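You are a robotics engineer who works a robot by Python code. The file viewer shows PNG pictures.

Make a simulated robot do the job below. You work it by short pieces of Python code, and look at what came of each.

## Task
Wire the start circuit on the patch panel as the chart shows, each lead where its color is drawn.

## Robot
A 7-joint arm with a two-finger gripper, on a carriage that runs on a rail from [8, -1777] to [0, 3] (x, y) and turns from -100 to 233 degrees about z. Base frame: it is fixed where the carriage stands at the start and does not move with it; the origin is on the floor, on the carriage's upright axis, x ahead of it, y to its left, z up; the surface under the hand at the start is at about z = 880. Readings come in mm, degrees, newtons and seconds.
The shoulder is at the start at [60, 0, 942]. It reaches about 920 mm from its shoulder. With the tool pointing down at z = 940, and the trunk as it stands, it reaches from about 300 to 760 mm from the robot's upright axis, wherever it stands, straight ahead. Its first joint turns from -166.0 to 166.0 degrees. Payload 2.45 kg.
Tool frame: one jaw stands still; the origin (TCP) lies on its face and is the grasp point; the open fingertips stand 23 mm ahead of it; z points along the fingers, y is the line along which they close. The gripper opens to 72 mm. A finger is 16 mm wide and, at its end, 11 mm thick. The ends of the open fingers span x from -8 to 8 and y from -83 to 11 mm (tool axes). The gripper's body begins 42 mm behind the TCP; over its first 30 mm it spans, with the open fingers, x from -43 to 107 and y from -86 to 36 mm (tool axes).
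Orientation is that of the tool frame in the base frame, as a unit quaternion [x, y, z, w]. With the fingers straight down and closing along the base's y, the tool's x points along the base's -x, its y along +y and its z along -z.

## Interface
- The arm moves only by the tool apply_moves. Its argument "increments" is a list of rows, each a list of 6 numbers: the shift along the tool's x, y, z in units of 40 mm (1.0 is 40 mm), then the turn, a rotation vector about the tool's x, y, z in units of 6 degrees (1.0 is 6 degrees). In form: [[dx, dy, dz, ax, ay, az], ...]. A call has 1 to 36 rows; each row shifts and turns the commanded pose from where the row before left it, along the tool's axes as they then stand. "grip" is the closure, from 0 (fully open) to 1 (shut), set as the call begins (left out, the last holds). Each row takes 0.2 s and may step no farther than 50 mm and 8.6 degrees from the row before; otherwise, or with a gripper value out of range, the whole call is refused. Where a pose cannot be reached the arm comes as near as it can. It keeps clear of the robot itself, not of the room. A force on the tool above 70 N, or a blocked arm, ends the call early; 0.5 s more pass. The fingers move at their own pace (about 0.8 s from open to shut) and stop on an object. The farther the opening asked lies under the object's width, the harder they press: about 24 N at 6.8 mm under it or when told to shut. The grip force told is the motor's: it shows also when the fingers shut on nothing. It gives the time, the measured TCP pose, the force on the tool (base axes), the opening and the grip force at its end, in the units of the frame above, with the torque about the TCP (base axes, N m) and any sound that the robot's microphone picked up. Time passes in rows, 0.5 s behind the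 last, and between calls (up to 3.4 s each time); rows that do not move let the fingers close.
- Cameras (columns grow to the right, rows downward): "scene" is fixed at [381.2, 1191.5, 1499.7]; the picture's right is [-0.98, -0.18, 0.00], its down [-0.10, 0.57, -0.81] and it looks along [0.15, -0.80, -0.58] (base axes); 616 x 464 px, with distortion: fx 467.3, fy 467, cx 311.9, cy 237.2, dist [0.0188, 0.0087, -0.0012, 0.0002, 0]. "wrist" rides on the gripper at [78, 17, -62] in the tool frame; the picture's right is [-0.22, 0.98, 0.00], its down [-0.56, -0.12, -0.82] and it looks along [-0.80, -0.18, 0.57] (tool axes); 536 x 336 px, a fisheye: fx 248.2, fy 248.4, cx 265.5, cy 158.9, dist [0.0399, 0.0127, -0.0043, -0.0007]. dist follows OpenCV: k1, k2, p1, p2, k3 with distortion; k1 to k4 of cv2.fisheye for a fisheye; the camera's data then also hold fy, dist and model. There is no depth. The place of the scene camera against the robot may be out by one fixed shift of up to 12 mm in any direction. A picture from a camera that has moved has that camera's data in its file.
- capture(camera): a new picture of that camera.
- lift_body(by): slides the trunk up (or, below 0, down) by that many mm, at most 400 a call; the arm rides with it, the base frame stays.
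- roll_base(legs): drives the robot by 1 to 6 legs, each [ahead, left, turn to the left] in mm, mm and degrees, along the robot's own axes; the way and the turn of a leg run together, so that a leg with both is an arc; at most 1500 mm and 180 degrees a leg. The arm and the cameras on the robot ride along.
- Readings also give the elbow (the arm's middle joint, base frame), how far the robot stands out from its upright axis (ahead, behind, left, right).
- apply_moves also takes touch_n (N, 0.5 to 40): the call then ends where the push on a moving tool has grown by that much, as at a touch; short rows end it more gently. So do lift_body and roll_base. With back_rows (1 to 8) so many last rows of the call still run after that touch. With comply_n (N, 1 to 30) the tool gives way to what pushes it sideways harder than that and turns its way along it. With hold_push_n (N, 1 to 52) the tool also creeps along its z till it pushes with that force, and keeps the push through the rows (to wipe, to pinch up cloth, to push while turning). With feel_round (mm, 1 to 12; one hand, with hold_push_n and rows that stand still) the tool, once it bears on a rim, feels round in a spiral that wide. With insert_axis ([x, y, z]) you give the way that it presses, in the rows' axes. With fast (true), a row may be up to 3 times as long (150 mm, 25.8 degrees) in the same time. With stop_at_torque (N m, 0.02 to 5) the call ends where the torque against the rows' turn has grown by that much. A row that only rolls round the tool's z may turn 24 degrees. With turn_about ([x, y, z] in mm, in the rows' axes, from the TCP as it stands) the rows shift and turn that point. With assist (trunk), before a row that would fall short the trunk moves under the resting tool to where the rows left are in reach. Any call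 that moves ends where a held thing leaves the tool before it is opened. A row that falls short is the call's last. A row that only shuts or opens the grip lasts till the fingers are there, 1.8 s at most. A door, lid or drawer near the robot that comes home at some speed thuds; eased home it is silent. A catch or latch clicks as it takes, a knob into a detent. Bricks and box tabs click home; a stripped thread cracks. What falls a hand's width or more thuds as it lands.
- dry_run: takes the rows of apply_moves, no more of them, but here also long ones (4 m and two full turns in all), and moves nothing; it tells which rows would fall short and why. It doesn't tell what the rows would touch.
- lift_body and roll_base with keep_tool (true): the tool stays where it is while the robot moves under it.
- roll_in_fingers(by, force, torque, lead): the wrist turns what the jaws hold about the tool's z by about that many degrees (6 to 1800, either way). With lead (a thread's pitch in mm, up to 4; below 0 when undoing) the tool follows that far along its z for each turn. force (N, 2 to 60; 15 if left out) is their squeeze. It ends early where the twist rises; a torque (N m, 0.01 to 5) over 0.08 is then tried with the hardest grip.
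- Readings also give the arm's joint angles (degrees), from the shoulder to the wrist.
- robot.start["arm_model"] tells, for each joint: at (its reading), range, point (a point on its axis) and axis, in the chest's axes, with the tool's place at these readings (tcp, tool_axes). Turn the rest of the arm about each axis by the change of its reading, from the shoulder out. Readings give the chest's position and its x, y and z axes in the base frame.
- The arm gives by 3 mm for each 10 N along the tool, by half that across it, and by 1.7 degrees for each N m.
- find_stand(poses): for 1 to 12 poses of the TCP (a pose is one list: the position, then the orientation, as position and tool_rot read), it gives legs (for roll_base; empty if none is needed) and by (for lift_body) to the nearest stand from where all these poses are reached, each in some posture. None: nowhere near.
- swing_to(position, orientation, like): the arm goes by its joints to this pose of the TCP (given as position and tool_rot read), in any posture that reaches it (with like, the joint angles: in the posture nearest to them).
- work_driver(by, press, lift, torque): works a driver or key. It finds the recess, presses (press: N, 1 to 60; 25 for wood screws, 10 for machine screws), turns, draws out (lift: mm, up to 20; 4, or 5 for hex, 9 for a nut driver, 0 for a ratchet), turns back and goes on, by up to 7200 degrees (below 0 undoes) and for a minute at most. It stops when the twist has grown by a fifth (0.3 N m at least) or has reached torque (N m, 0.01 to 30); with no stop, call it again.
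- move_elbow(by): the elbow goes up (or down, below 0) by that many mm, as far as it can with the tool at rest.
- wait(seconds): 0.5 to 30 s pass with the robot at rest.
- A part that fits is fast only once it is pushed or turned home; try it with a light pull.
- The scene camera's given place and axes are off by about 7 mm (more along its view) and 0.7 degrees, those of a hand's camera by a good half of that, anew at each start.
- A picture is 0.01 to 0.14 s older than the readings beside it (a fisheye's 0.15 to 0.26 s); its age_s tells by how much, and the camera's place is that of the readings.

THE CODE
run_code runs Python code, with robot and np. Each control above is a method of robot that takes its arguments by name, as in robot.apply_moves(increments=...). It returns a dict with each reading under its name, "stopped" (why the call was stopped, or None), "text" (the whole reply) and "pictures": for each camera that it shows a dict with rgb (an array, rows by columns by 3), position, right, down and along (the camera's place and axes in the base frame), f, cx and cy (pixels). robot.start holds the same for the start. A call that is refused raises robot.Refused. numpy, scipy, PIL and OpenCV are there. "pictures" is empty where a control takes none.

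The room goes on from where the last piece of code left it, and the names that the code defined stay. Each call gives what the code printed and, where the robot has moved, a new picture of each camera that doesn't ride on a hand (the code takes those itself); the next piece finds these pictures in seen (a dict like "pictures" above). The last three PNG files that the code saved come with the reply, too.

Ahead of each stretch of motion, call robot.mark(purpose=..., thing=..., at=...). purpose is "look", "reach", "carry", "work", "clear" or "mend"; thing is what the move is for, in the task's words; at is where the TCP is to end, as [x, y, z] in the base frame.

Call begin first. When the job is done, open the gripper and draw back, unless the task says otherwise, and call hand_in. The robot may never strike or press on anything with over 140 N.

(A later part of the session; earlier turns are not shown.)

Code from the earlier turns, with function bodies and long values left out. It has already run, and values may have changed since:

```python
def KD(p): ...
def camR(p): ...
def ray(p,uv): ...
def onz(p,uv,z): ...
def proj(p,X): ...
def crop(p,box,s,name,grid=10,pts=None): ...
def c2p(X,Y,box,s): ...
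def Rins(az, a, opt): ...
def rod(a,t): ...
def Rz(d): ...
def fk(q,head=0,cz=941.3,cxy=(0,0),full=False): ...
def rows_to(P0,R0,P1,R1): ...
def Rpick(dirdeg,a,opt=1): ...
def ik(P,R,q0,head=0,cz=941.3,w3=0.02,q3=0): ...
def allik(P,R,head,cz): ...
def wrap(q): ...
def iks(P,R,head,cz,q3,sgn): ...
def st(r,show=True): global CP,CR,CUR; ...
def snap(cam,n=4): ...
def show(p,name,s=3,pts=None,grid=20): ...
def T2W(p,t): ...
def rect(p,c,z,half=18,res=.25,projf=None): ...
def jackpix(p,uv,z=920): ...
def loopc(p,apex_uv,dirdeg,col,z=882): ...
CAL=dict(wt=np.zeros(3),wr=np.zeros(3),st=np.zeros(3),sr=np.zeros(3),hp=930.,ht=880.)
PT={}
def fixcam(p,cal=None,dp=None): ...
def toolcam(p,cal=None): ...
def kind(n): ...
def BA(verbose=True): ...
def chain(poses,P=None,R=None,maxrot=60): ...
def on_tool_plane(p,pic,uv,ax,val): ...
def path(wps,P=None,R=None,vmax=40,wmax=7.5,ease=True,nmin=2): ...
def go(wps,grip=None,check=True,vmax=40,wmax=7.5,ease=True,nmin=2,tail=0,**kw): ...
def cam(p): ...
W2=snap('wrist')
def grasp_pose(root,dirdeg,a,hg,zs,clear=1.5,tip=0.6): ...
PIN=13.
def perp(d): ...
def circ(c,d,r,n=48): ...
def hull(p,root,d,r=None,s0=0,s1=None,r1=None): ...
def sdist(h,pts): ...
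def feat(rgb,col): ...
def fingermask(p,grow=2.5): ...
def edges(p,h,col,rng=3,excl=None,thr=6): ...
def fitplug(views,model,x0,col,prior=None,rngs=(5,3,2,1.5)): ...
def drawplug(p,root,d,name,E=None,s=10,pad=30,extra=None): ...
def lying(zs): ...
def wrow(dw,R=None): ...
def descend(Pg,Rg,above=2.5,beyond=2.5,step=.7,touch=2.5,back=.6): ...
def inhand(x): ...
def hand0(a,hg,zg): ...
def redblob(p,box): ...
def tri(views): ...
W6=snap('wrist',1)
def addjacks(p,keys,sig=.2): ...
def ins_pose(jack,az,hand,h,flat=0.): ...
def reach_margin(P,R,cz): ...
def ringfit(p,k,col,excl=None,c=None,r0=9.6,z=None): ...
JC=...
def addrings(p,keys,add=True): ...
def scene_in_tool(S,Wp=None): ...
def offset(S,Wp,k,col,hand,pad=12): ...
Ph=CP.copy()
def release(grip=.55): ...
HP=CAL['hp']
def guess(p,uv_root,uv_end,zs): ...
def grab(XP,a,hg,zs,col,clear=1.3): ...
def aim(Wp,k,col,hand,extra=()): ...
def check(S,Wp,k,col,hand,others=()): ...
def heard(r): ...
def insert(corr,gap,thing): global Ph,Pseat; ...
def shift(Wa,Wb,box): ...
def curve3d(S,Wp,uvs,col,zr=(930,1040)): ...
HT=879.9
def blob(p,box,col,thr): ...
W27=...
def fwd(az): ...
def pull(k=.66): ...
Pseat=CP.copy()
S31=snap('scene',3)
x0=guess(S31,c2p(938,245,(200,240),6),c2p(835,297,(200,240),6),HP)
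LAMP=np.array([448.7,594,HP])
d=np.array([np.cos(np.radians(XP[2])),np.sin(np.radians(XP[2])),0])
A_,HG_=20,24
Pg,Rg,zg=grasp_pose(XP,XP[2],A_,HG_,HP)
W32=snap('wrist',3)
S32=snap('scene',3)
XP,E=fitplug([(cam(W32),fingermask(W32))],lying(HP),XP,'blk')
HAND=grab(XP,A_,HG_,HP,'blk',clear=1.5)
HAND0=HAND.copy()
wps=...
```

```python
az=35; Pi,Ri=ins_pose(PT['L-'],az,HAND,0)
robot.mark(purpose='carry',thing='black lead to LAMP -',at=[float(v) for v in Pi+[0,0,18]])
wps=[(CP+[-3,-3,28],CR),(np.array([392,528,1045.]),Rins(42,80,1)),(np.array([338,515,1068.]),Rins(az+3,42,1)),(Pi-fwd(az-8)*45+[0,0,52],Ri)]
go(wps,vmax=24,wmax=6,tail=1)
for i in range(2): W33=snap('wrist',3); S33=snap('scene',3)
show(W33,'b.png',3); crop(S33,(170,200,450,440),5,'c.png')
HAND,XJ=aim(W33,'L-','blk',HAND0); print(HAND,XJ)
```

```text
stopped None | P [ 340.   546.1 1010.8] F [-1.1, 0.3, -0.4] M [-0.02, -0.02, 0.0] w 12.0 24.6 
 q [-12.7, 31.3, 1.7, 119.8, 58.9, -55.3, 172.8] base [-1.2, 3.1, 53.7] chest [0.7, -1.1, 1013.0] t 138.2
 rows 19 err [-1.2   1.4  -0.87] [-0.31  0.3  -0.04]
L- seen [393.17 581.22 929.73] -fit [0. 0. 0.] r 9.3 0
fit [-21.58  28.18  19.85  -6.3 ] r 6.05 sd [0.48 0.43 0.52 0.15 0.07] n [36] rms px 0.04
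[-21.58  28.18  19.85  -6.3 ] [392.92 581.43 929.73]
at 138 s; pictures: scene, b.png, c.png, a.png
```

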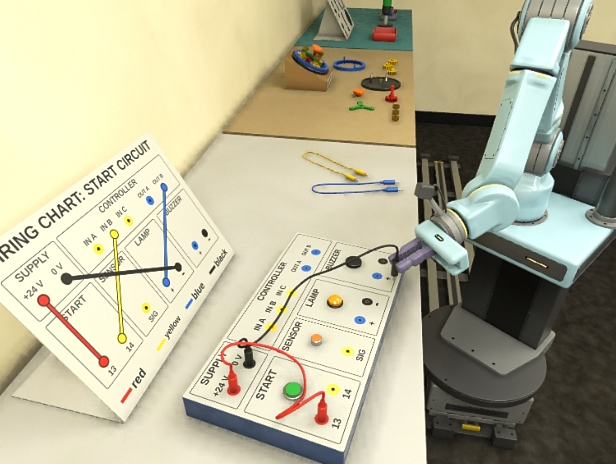

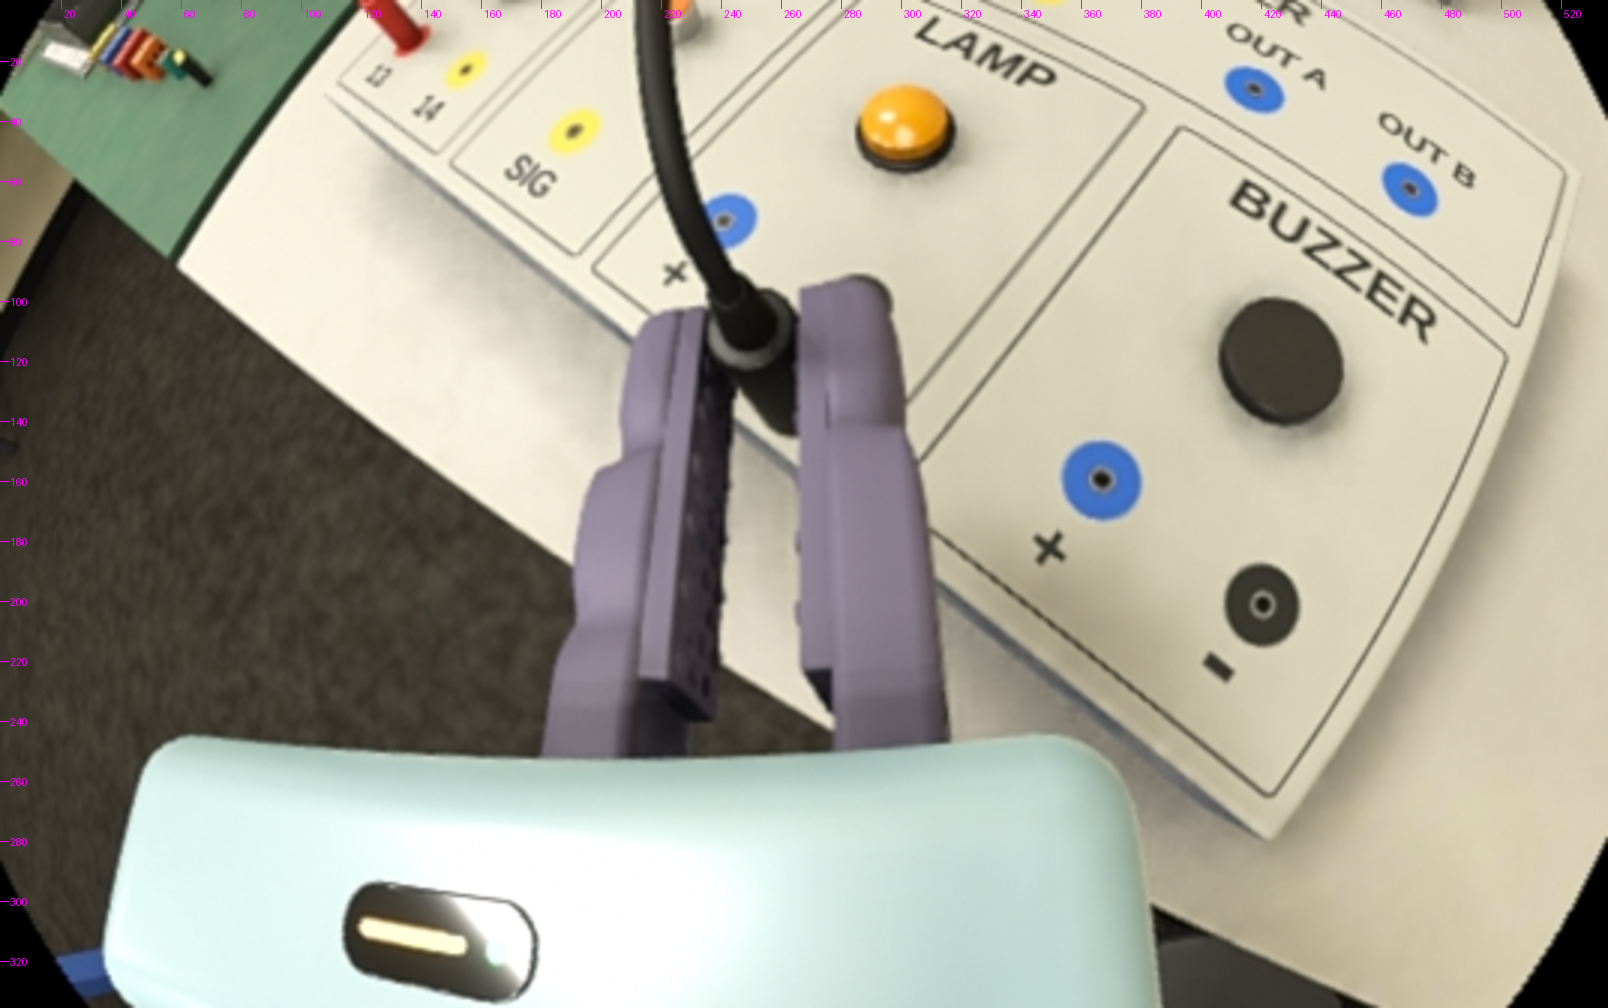

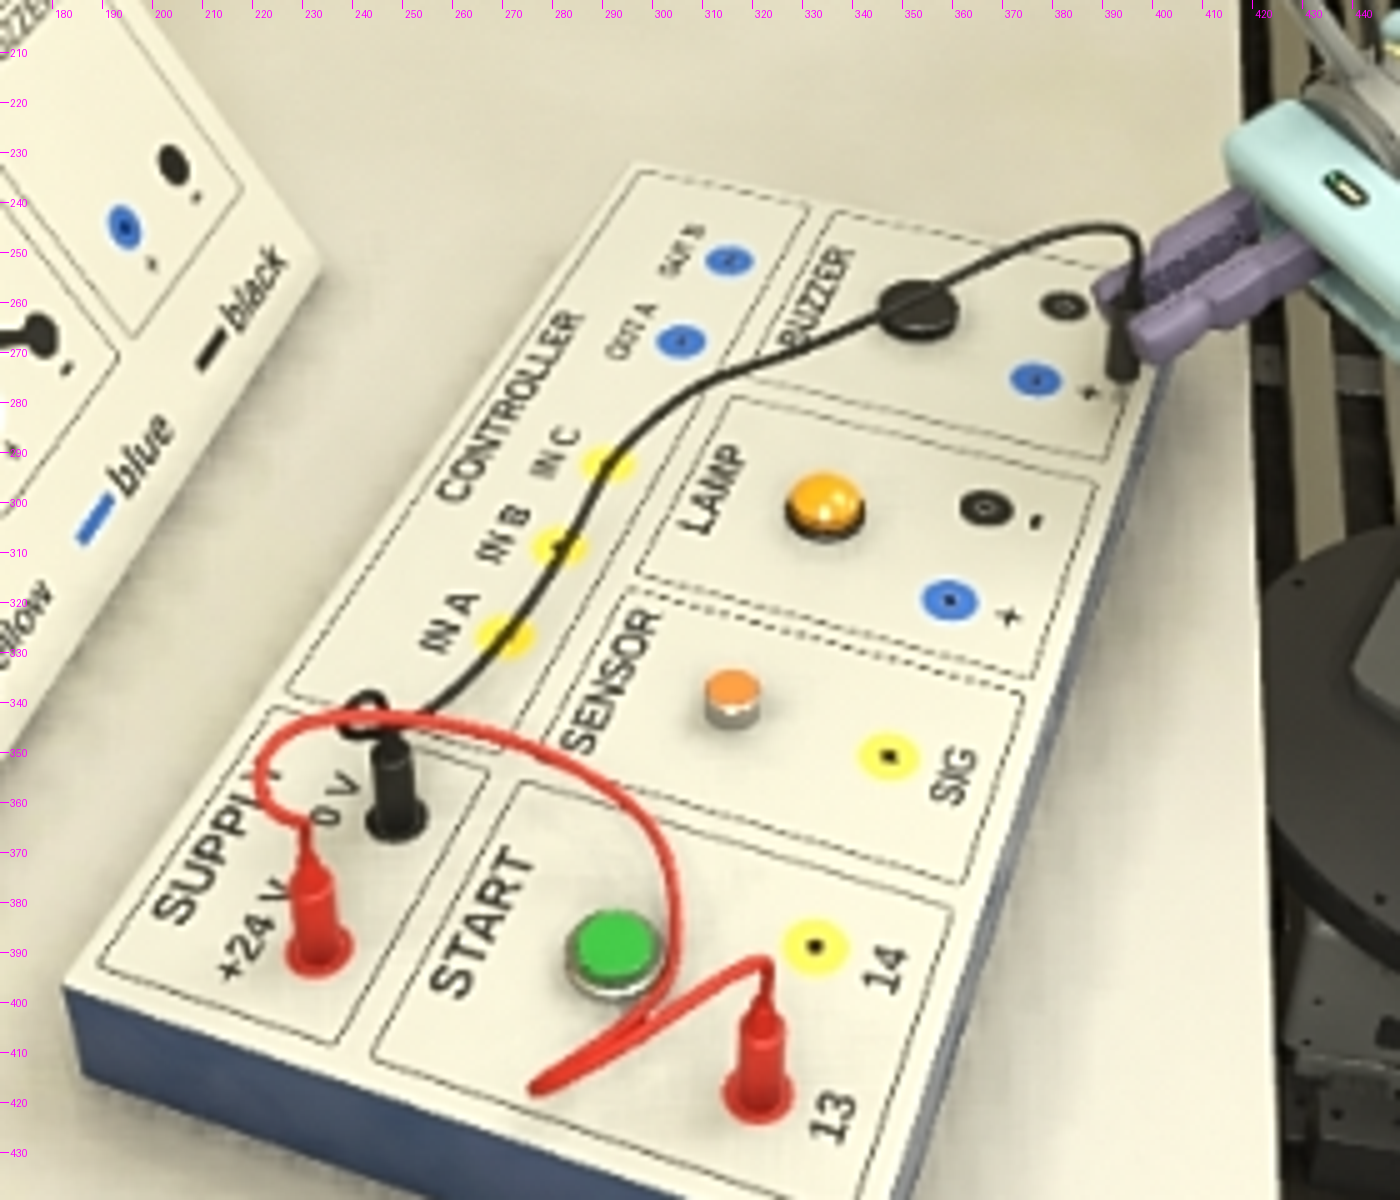

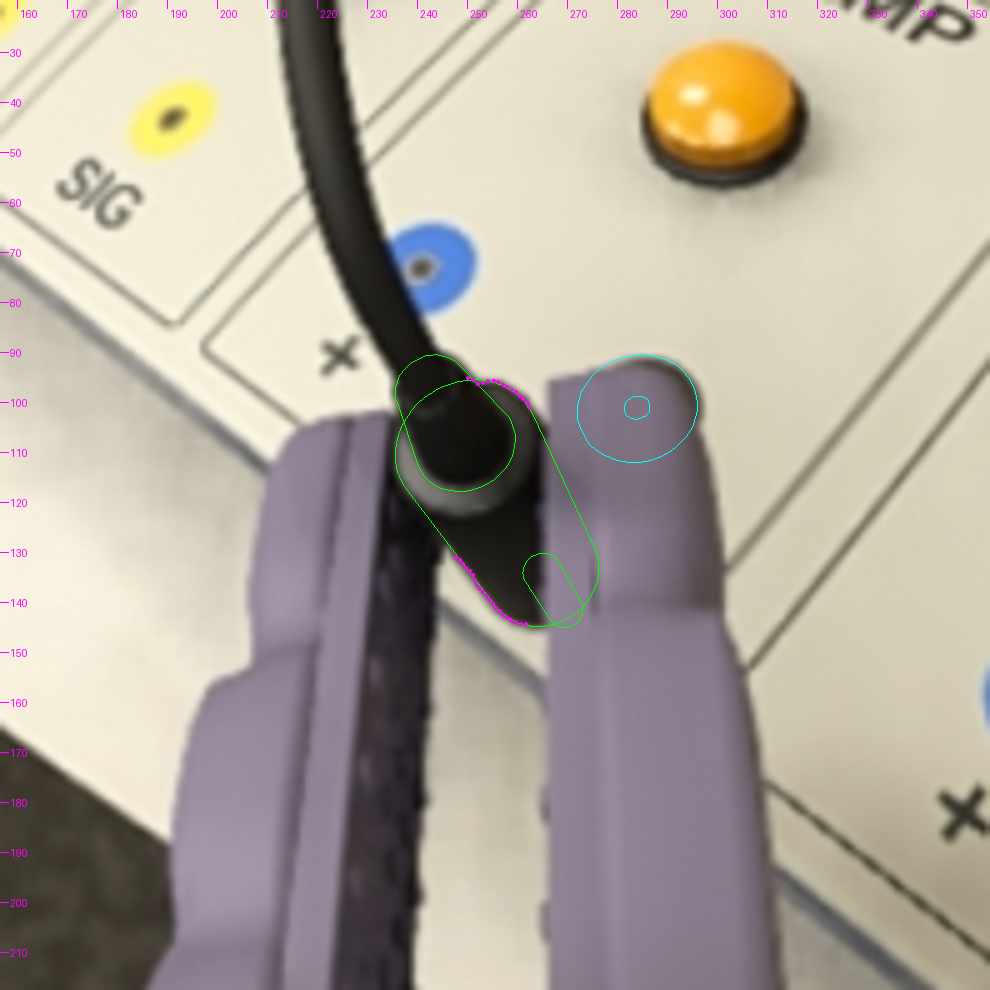

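```python
addrings(W33,['B+','B-','L+','SIG','OUTA','OUTB','14']); addrings(W32,['L+','L-','OUTB']); addrings(W27,['0V','INA','INC','OUTA','OUTB'])
BA(False); HP=CAL['hp']; print(CAL,W33['dp']); print({k:PT[k].round(1).tolist() for k in ('L-','L+','INB','14','OUTB')})
def aim2(Wp,k,near):
    c=fixcam(Wp); t=toolcam(Wp); Rt=camR(c)@camR(t).T; Pt=c['position']-Rt@t['position']; ds=[];ws=[]
    for kk in near:
        X,r,n=ringfit(Wp,kk,JC[kk],fingermask(Wp),c,r0=9.3); print(kk,X-PT[kk],round(r,2),n); ds.append(X-PT[kk]); ws.append(n/(30+np.linalg.norm(PT[kk]-PT[k])))
    return PT[k]+np.average(ds,0,ws)+(Wp['P']-Pt)*[1,1,0]
XJ=aim2(W33,'L-',['B+','L+','B-']); print(XJ)
Pi,Ri=ins_pose(XJ,24,HAND,0)
go([(Pi-fwd(27)*16+[0,0,32],Rins(27,HAND[2],1)),(Pi+[0,0,18],Ri)],vmax=12,wmax=3,tail=2)
W34=snap('wrist',3); S34=snap('scene',3)
off=check(S34,W34,'L-','blk',HAND,others=['B+','L+']); show(W34,'c.png',2)
```

```text
B+ [-0.13 -0.84] r 9.06 80
B- [-0.03 -0.79] r 9.21 80
L+ [-0.2  -1.14] r 9.03 43
SIG [-0.42 -1.47] r 9.2 49
OUTA [-1.21 -0.51] r 8.83 52
OUTB [-1.06 -0.41] r 8.86 53
14 [-0.44 -2.08] r 9.17 39
L+ [-0.66 -0.73] r 9.31 91
L- [-0.78 -0.96] r 9.33 80
OUTB [-0.17 -0.89] r 9.02 70
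0V [ 0.42 -0.5 ] r 9.09 44
INA [ 0.35 -0.73] r 9.3 64
INC [ 0.39 -1.05] r 9.21 63
OUTA [ 0.45 -1.33] r 9.03 55
OUTB [ 0.49 -1.74] r 8.93 49
{'wt': array([-4.83, -1.94,  5.8 ]), 'wr': array([-0.08,  0.22,  0.  ]), 'st': array([ 7.26,  3.9 , -3.81]), 'sr': array([-0.29,  0.32, -0.54]), 'hp': np.float64(929.8347554195213), 'ht': np.float64(880.2406085323689)} [-0.13  0.37  0.54  0.02 -0.09  0.02]
{'L-': [393.2, 580.9, 929.8], 'L+': [401.7, 628.2, 929.8], 'INB': [536.4, 626.4, 929.8], '14': [427.8, 772.8, 929.8], 'OUTB': [505.6, 454.2, 929.8]}
B+ [-0.3  -0.43  0.  ] 9.05 80
L+ [-0.34 -0.79  0.  ] 9.03 43
B- [-0.26 -0.32  0.  ] 9.2 80
[392.68 580.56 929.83]
stopped None | P [381.  567.8 978.1] F [-0.4, 0.1, 0.0] M [-0.01, 0.04, 0.04] w 12.0 23.7 
 q [-15.2, 39.9, -1.9, 109.6, 72.6, -58.1, 169.4] base [-1.2, 3.1, 53.7] chest [0.7, -1.1, 1013.0] t 139.9
 rows 8 err [3.29 0.79 0.4 ] [ 0.11 -0.36 -0.15]
L- [ 1.68 -0.29  0.  ] 9.44 23
B+ [ 1.33 -0.77  0.  ] 9.27 104
L+ [ 1.66 -0.16  0.  ] 9.2 34
tip-jack [ 1.24 -0.4   6.25] axis [ 0.01  0.   -1.  ]
at 140 s; pictures: scene, b.png, c.png
```

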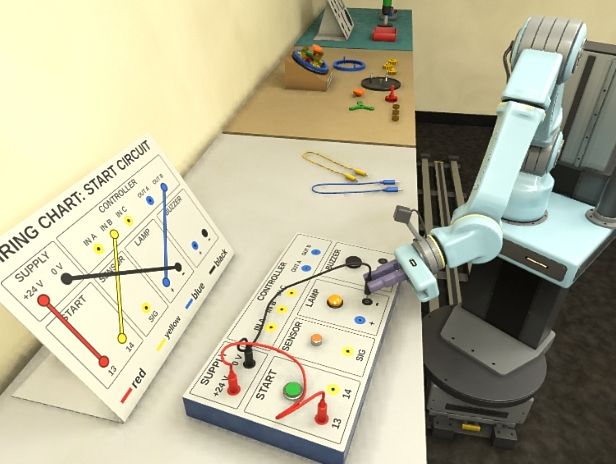

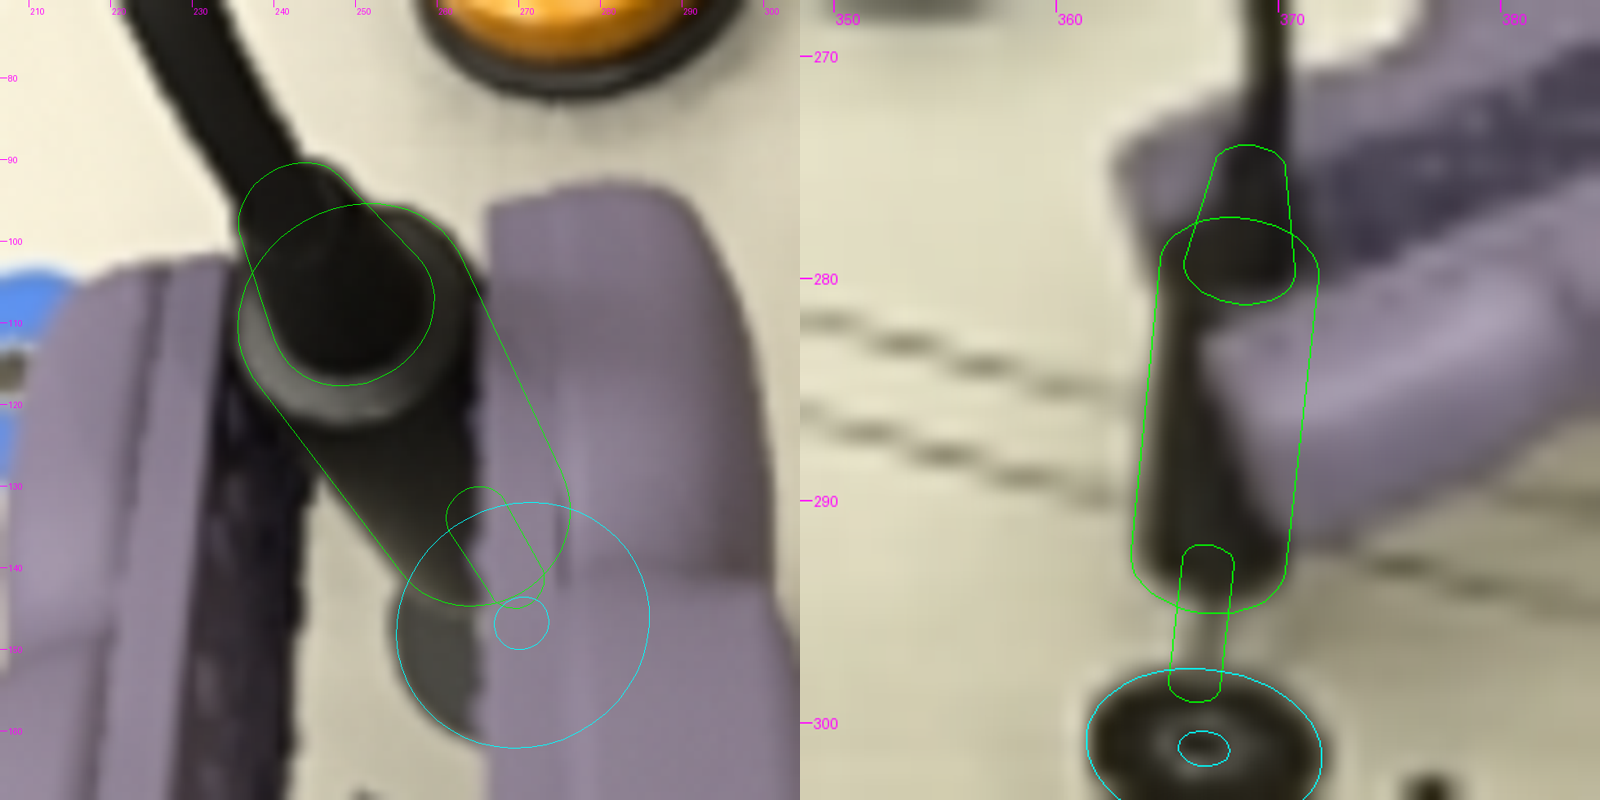

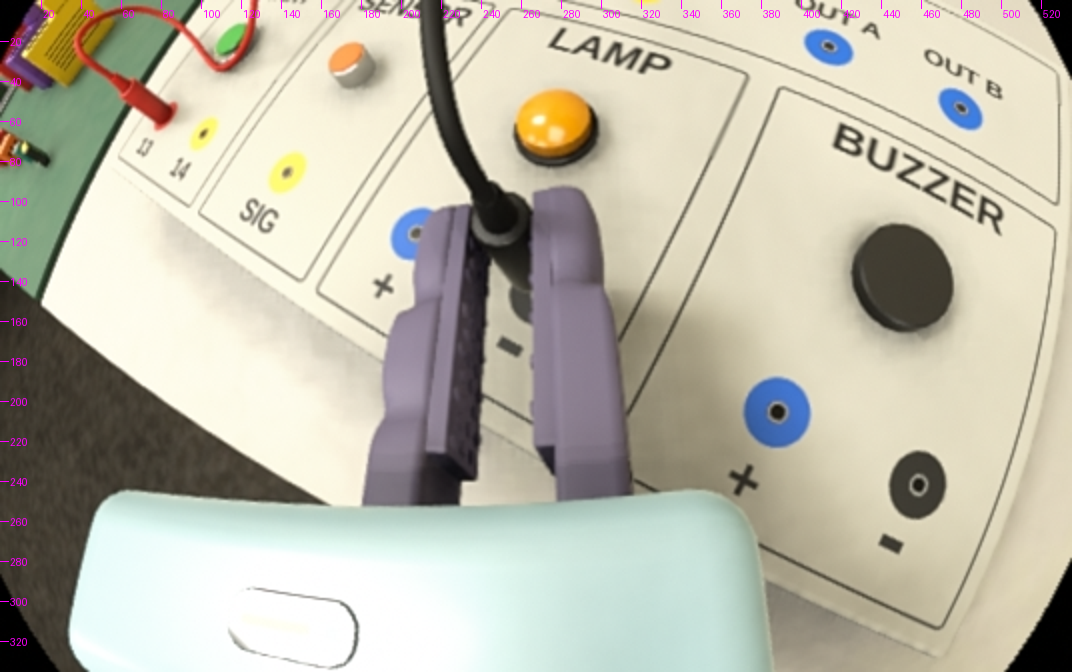

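```python
def insert(corr,gap,thing,touch=6):
    global Ph,Pseat
    Ph=CP.copy(); robot.mark(purpose='work',thing=thing,at=[float(v) for v in CP+[corr[0],corr[1],-gap-PIN]])
    rows=[wrow([corr[0]/2,corr[1]/2,-1.2])]*2+[wrow([0,0,-1.0])]*int(gap+6)
    r=st(robot.apply_moves(increments=rows,touch_n=touch)); depth=Ph[2]-CP[2]-gap; print('depth',round(depth,1),heard(r))
    if depth<3: print('NOT IN THE HOLE'); return False
    ax=[float(v) for v in CR.T@np.array([0,0,-1.])]
    r=st(robot.apply_moves(increments=[[0.]*6]*10,hold_push_n=20,insert_axis=ax)); depth=Ph[2]-CP[2]-gap; print('depth',round(depth,1),heard(r)); Pseat=CP.copy()
    return bool(heard(r))
ok=insert([-.9,.5],6.0,'black lead into LAMP -'); print(ok)
if ok: W35=pull(.42); show(W35,'b.png',2)
```

```text
stopped None | P [379.5 567.3 965. ] F [2.1, 0.8, 2.7] M [0.03, -0.12, -0.04] w 12.0 23.5 
 q [-15.5, 41.5, -2.0, 109.7, 72.0, -59.6, 171.8] base [-1.2, 3.1, 53.7] chest [0.8, -1.2, 1013.0] t 143.1
depth 7.1 []
stopped None | P [378.6 566.9 958. ] F [2.4, 1.3, 21.4] M [0.18, -0.28, -0.04] w 12.0 23.8 
 q [-14.6, 42.7, -0.7, 109.8, 71.4, -62.2, 174.0] base [-1.2, 3.1, 53.7] chest [-0.4, -0.9, 1012.7] t 145.3
depth 14.1 ['heard: snap']
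True
stopped None | P [379.6 568.3 958.3] F [2.3, 3.8, -2.1] M [0.1, -0.03, -0.02] w 12.0 24.2 
 q [-12.3, 42.2, 2.2, 109.8, 72.2, -62.1, 171.6] base [-1.2, 3.1, 53.7] chest [0.0, -0.8, 1012.7] t 147.4
rise 0.2999999999999545 k 0.4450212765957446 []
stopped None | P [379.6 568.4 958.4] F [2.3, 1.9, -3.4] M [0.04, -0.03, 0.04] w 12.0 24.1 
 q [-12.4, 42.2, 2.2, 109.7, 72.4, -61.9, 171.1] base [-1.2, 3.1, 53.7] chest [0.1, -0.8, 1012.7] t 148.1
rise 0.39999999999997726 []
at 148 s; pictures: scene, a.png, b.png
```

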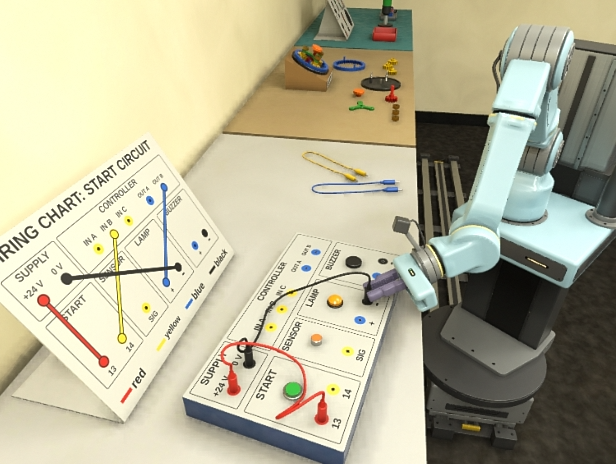

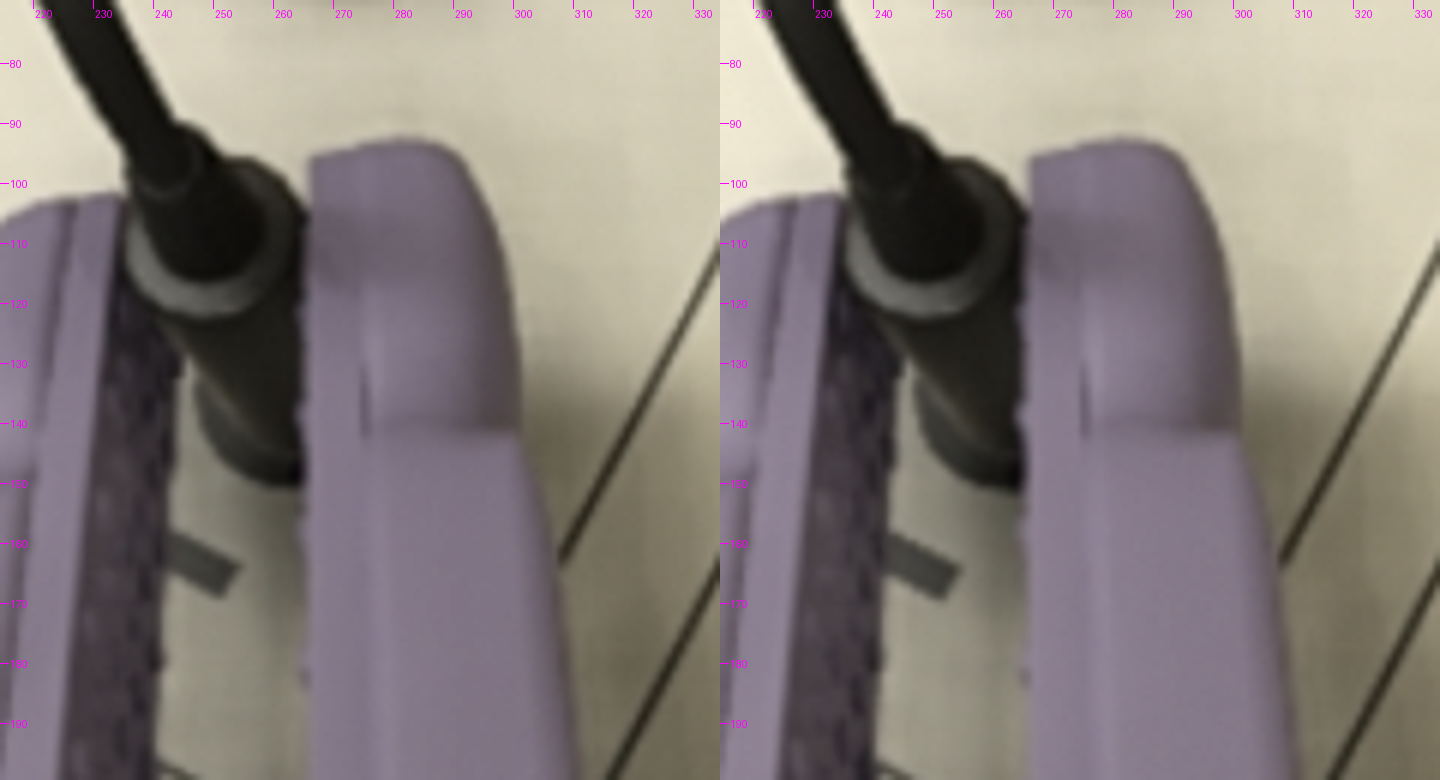

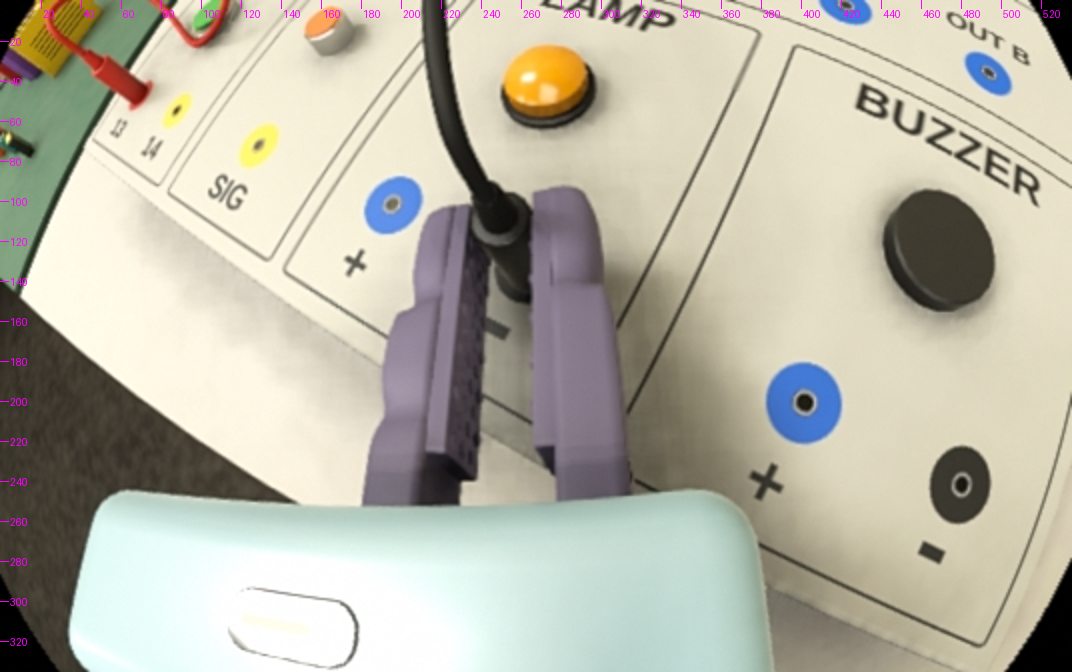

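```python
S35=snap('scene',4)
g=[*PT['p_blu_near_root'][:2],-167.5]
XP,E=fitplug([(cam(W2),fingermask(W2)),(cam(S35),None),(cam(W6),None)],lying(HT),g,'blu'); drawplug(cam(S35),*lying(HT)(XP),'a.png',E[1],pad=25)
A_,HG_=22,23
Pg,Rg,zg=grasp_pose(XP,XP[2],A_,HG_,HT); azk=XP[2]+180; print(Pg,azk)
def toblue(): return [(CP-CR[:,2]*26+[0,0,8]+CR[:,1]*.5,CR),(np.array([335,480,1030.]),Rins(20,36,1)),(np.array([355,280,1060.]),Rins(16,76,1)),(Pg+[0,20,80],Rins(azk,106,1)),(Pg+[0,0,20],Rg)]
rows,poses=path(toblue()+[(Pg,Rg)],vmax=36,wmax=7); print(len(rows),robot.dry_run(increments=rows)['text'])
```

```text
fit [ 347.26   86.58 -167.2 ] r 5.5 sd [0.2  0.25 0.91 0.09] n [52, 30, 34] rms px 0.34
[378.8   86.06 904.82] 12.803026135498158
19 every row is in reach
at 148 s; pictures: scene, a.png
```

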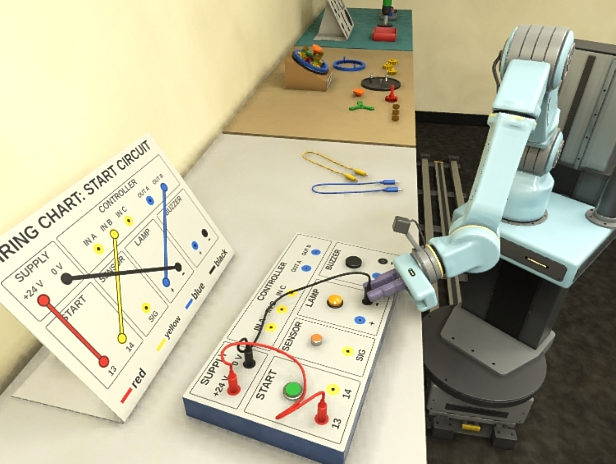

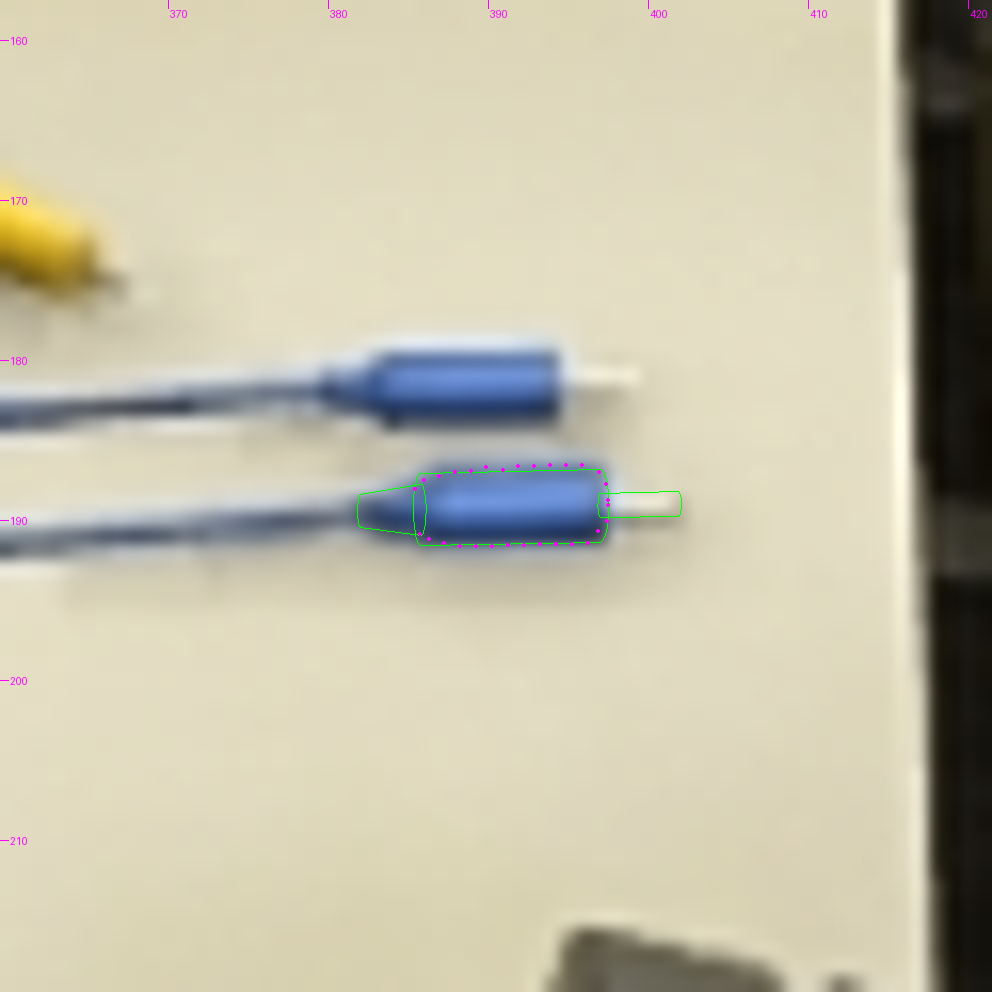

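```python
release(.66); THING='blue lead'
robot.mark(purpose='reach',thing='blue lead',at=[float(v) for v in Pg])
go(toblue(),vmax=36,wmax=7,tail=1)
W36=snap('wrist',3); S36=snap('scene',3)
XP,E=fitplug([(cam(W36),fingermask(W36))],lying(HT),XP,'blu'); drawplug(cam(W36),*lying(HT)(XP),'a.png',E[0]); show(W36,'b.png',2); crop(S36,(170,200,430,440),5,'c.png')
```

```text
stopped None | P [379.4  83.6 927.1] F [-0.1, 0.0, -0.2] M [-0.03, 0.01, 0.01] w 25.0 0.1 
 q [97.4, 55.8, 76.4, 123.2, 159.7, -90.2, 75.7] base [-1.2, 3.1, 53.7] chest [0.8, -0.5, 1012.8] t 154.8
 rows 20 err [ 0.6  -2.46  2.28] [-0.2   0.15  0.1 ]
fit [ 344.32   85.7  -167.84] r 5.93 sd [0.12 0.06 0.17 0.02] n [105] rms px 0.35
at 155 s; pictures: scene, a.png, b.png, c.png
```

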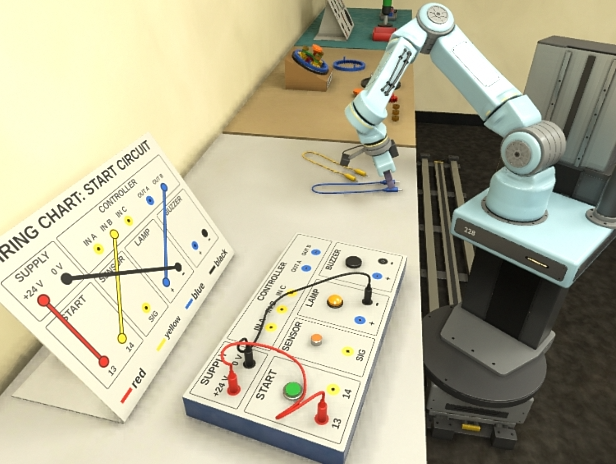

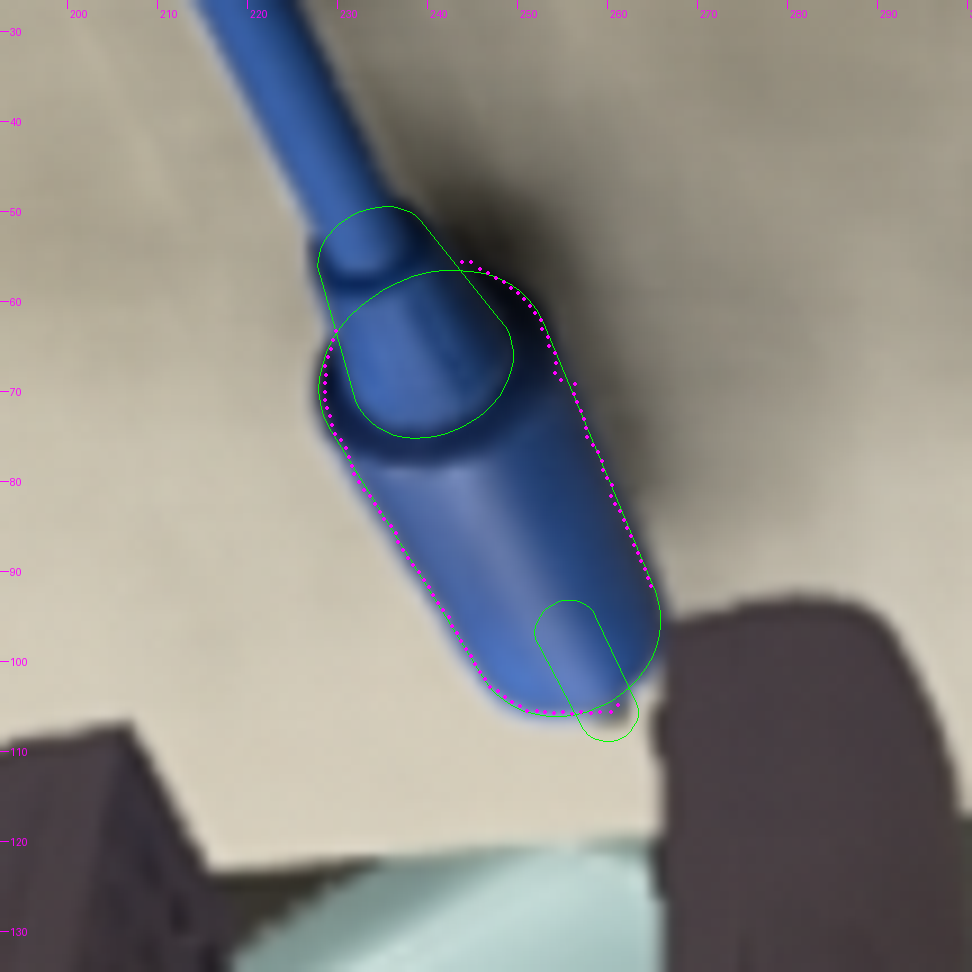

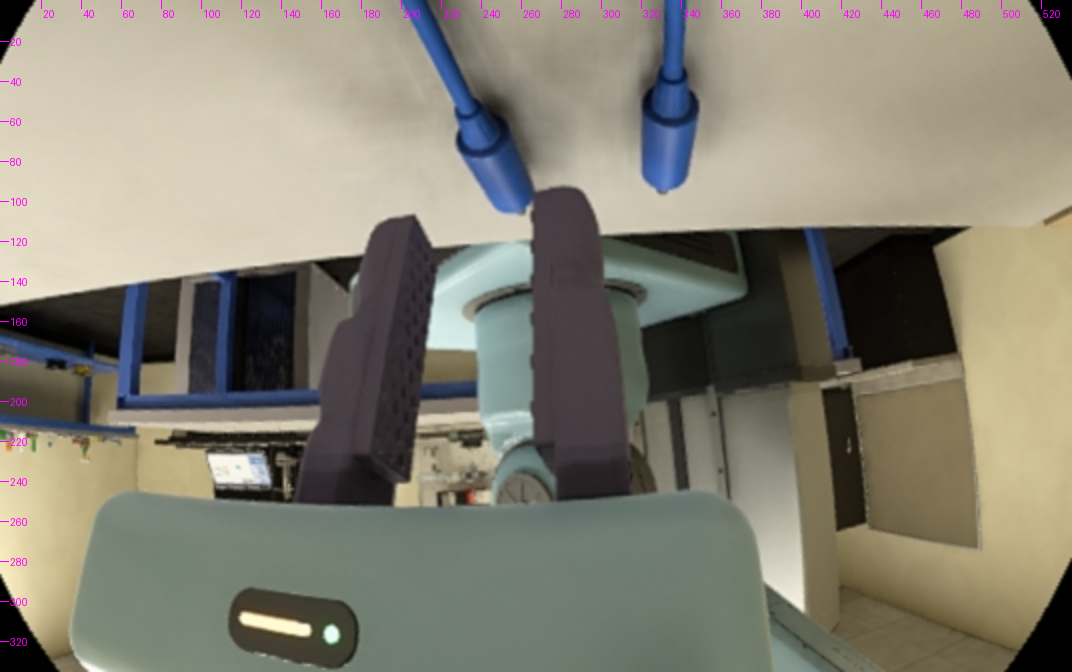

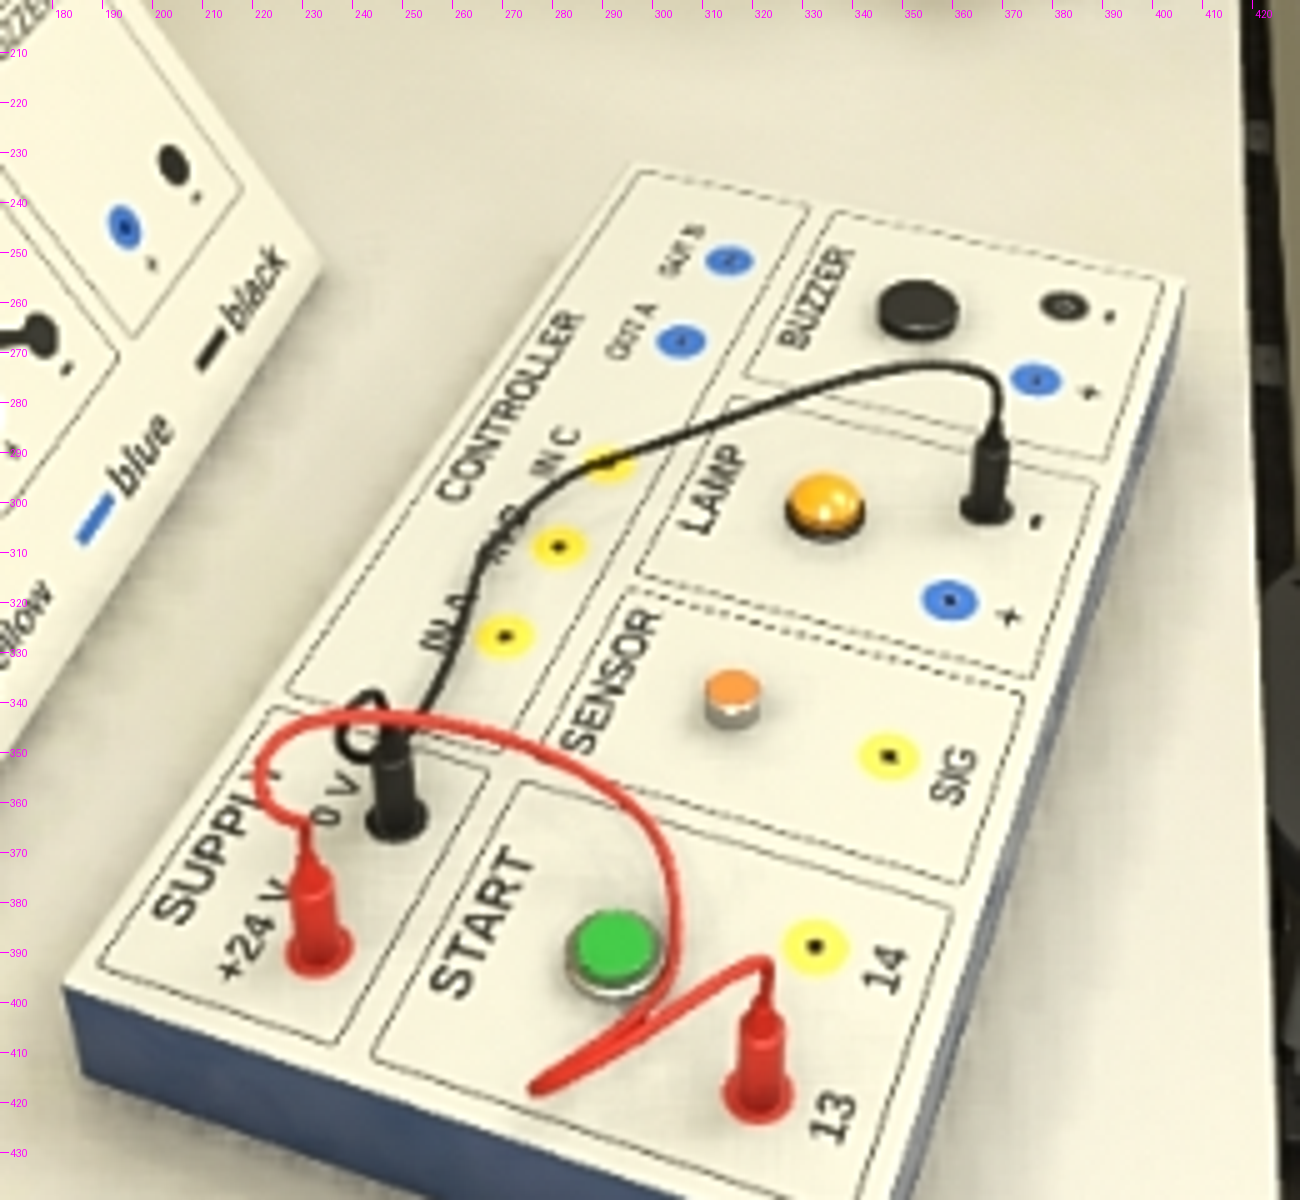

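```python
HAND=grab(XP,A_,HG_,HT,'blu',clear=1.5); HAND0=HAND.copy()
def toOUTB(az):
    Pi,Ri=ins_pose(PT['OUTB'],az,HAND,0)
    return Pi,Ri,[(CP+[0,3,35],CR),(np.array([395,190,1040.]),Rins(20,80,1)),(np.array([425,330,1060.]),Rins(az-10,42,1)@Rz(8)),(Pi-fwd(az-15)*48+[0,0,55],Ri@Rz(4))]
for az in (35,45,55,70):
    Pi,Ri,wps=toOUTB(az)
    rows,poses=path(wps+[(Pi+[0,0,18],Ri),(Pi-[0,0,10],Ri)],vmax=26,wmax=6)
    print(az,Pi,len(rows),robot.dry_run(increments=rows)['text'])
    for q3 in (0,30,60): print('  ',q3,iks(Pi,Ri,53.7,1012,q3,-1)[0])
```

```text
stopped stopped in row 9: the force on the tool changed by as much as was asked; the commanded pose now lies on the row's line, as far along as the tool got | P [375.7  86.2 904.8] F [0.2, 0.3, -1.0] M [-0.01, -0.02, 0.02] w 25.0 0.1 
 q [96.4, 58.3, 74.8, 124.4, 156.1, -87.8, 77.8] base [-1.2, 3.1, 53.7] chest [0.2, 0.3, 1012.6] t 157.3
  rel [-0.16  1.38 -0.02]
stopped None | P [376.5  86.5 905. ] F [0.1, -0.4, -0.2] M [0.0, -0.02, 0.03] w 11.7 23.8 
 q [96.4, 58.3, 74.7, 124.2, 156.1, -87.8, 77.8] base [-1.2, 3.1, 53.7] chest [0.2, 0.3, 1012.6] t 158.2
planned [-21.33  29.02  22.    -5.7 ]
fit [-20.9   28.73  22.23  -6.19] r 6.01 sd [0.74 0.68 0.57 0.24 0.07] n [36] rms px 0.07
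35 [493.82 438.38 960.05] 24 every row is in reach
   0 [  11.22   36.98    0.    120.41   23.73  -52.94 -170.05]
   30 [ 34.04  40.88  30.   120.41  34.62 -58.35 168.03]
   60 [ 53.41  55.51  60.   120.41  45.45 -70.14 143.7 ]
45 [496.74 436.58 960.05] 24 every row is in reach
   0 [  15.51   37.05    0.    120.23    5.04  -52.75 -162.38]
   30 [ 38.3   40.95  30.   120.23  16.21 -51.57 171.75]
   60 [ 57.66  55.57  60.   120.23  32.09 -56.79 139.37]
55 [499.93 435.31 960.05] 24 every row is in reach
   0 [  19.59   37.7     0.    118.47  -13.18  -53.57 -154.27]
   30 [ 42.18  41.62  30.   118.47  -4.23 -45.5  178.54]
   60 [ 61.29  56.2   60.   118.47  17.51 -42.9  137.25]
70 [505.   434.49 960.05] 26 every row is in reach
   0 [  24.72   39.74    0.    113.09  -38.28  -57.28 -141.34]
   30 [  46.62   43.7    30.    113.09  -38.97  -40.17 -163.34]
   60 [ 64.97  58.1   60.   113.09 -14.39 -22.6  146.85]
at 158 s; pictures: scene, a.png
```

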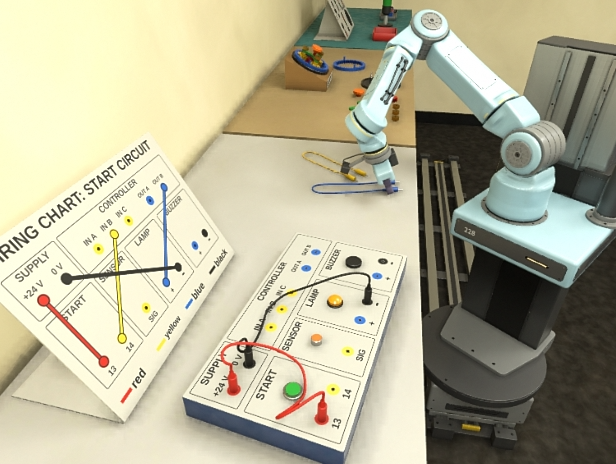

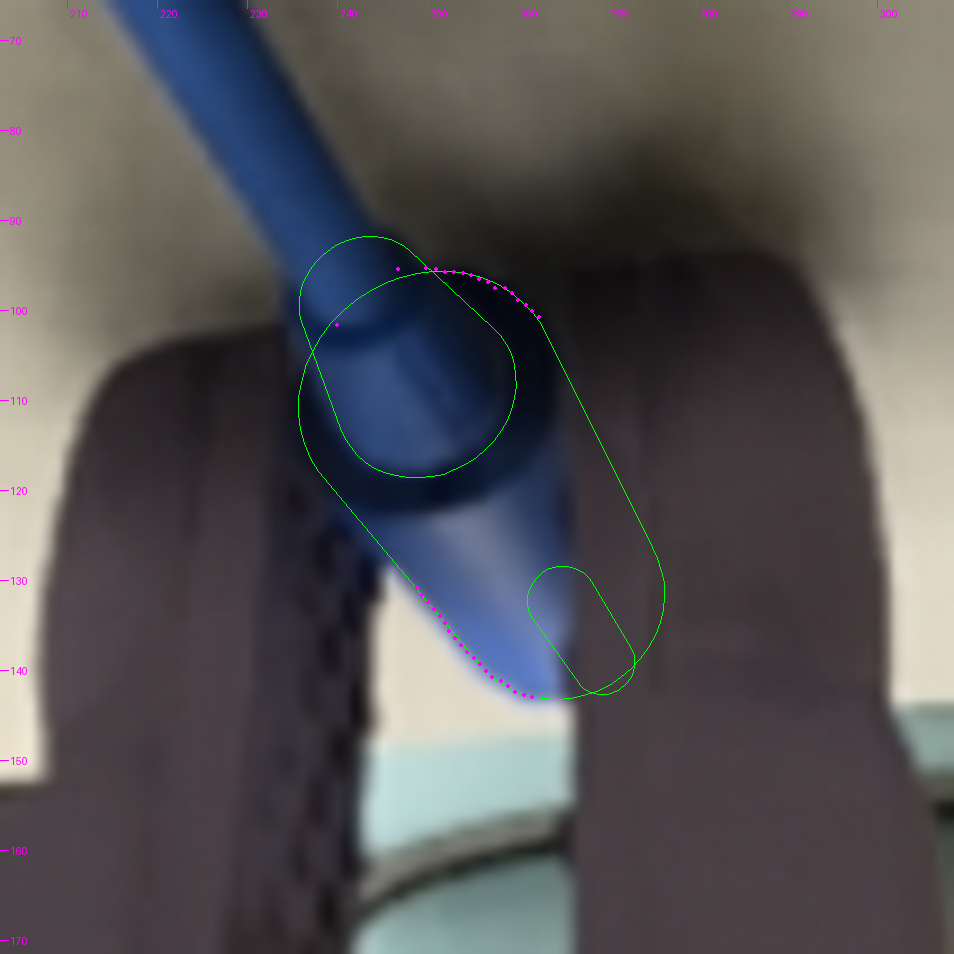

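```python
az=48; Pi,Ri,wps=toOUTB(az)
robot.mark(purpose='carry',thing='blue lead to OUT B',at=[float(v) for v in Pi+[0,0,18]])
wps[-1]=(Pi-fwd(az-25)*52+[0,0,55],Ri@Rz(4))
go(wps,vmax=24,wmax=6,tail=1)
for i in range(2): W37=snap('wrist',3); S37=snap('scene',3)
show(W37,'b.png',3); crop(S37,(230,100,490,340),5,'c.png')
HAND,XJ=aim(W37,'OUTB','blu',HAND0); print(HAND,XJ)
```

```text
stopped None | P [ 449.6  415.7 1017.9] F [0.8, 0.0, -0.4] M [0.01, 0.0, 0.01] w 11.7 23.6 
 q [69.3, 66.0, 85.7, 128.5, 50.3, -67.0, 119.9] base [-1.2, 3.1, 53.7] chest [0.3, 0.3, 1012.6] t 162.8
 rows 22 err [-0.2  -0.13  2.85] [ 0.1  -0.    0.21]
OUTB seen [507.58 459.32 929.83] -fit [2.   5.16 0.  ] r 9.06 57
fit [-21.12  28.93  21.7   -6.05] r 5.88 sd [0.5  0.48 0.61 0.16 0.1 ] n [34] rms px 0.18
[-21.12  28.93  21.7   -6.05] [508.04 459.45 929.83]
at 163 s; pictures: scene, b.png, c.png, a.png
```

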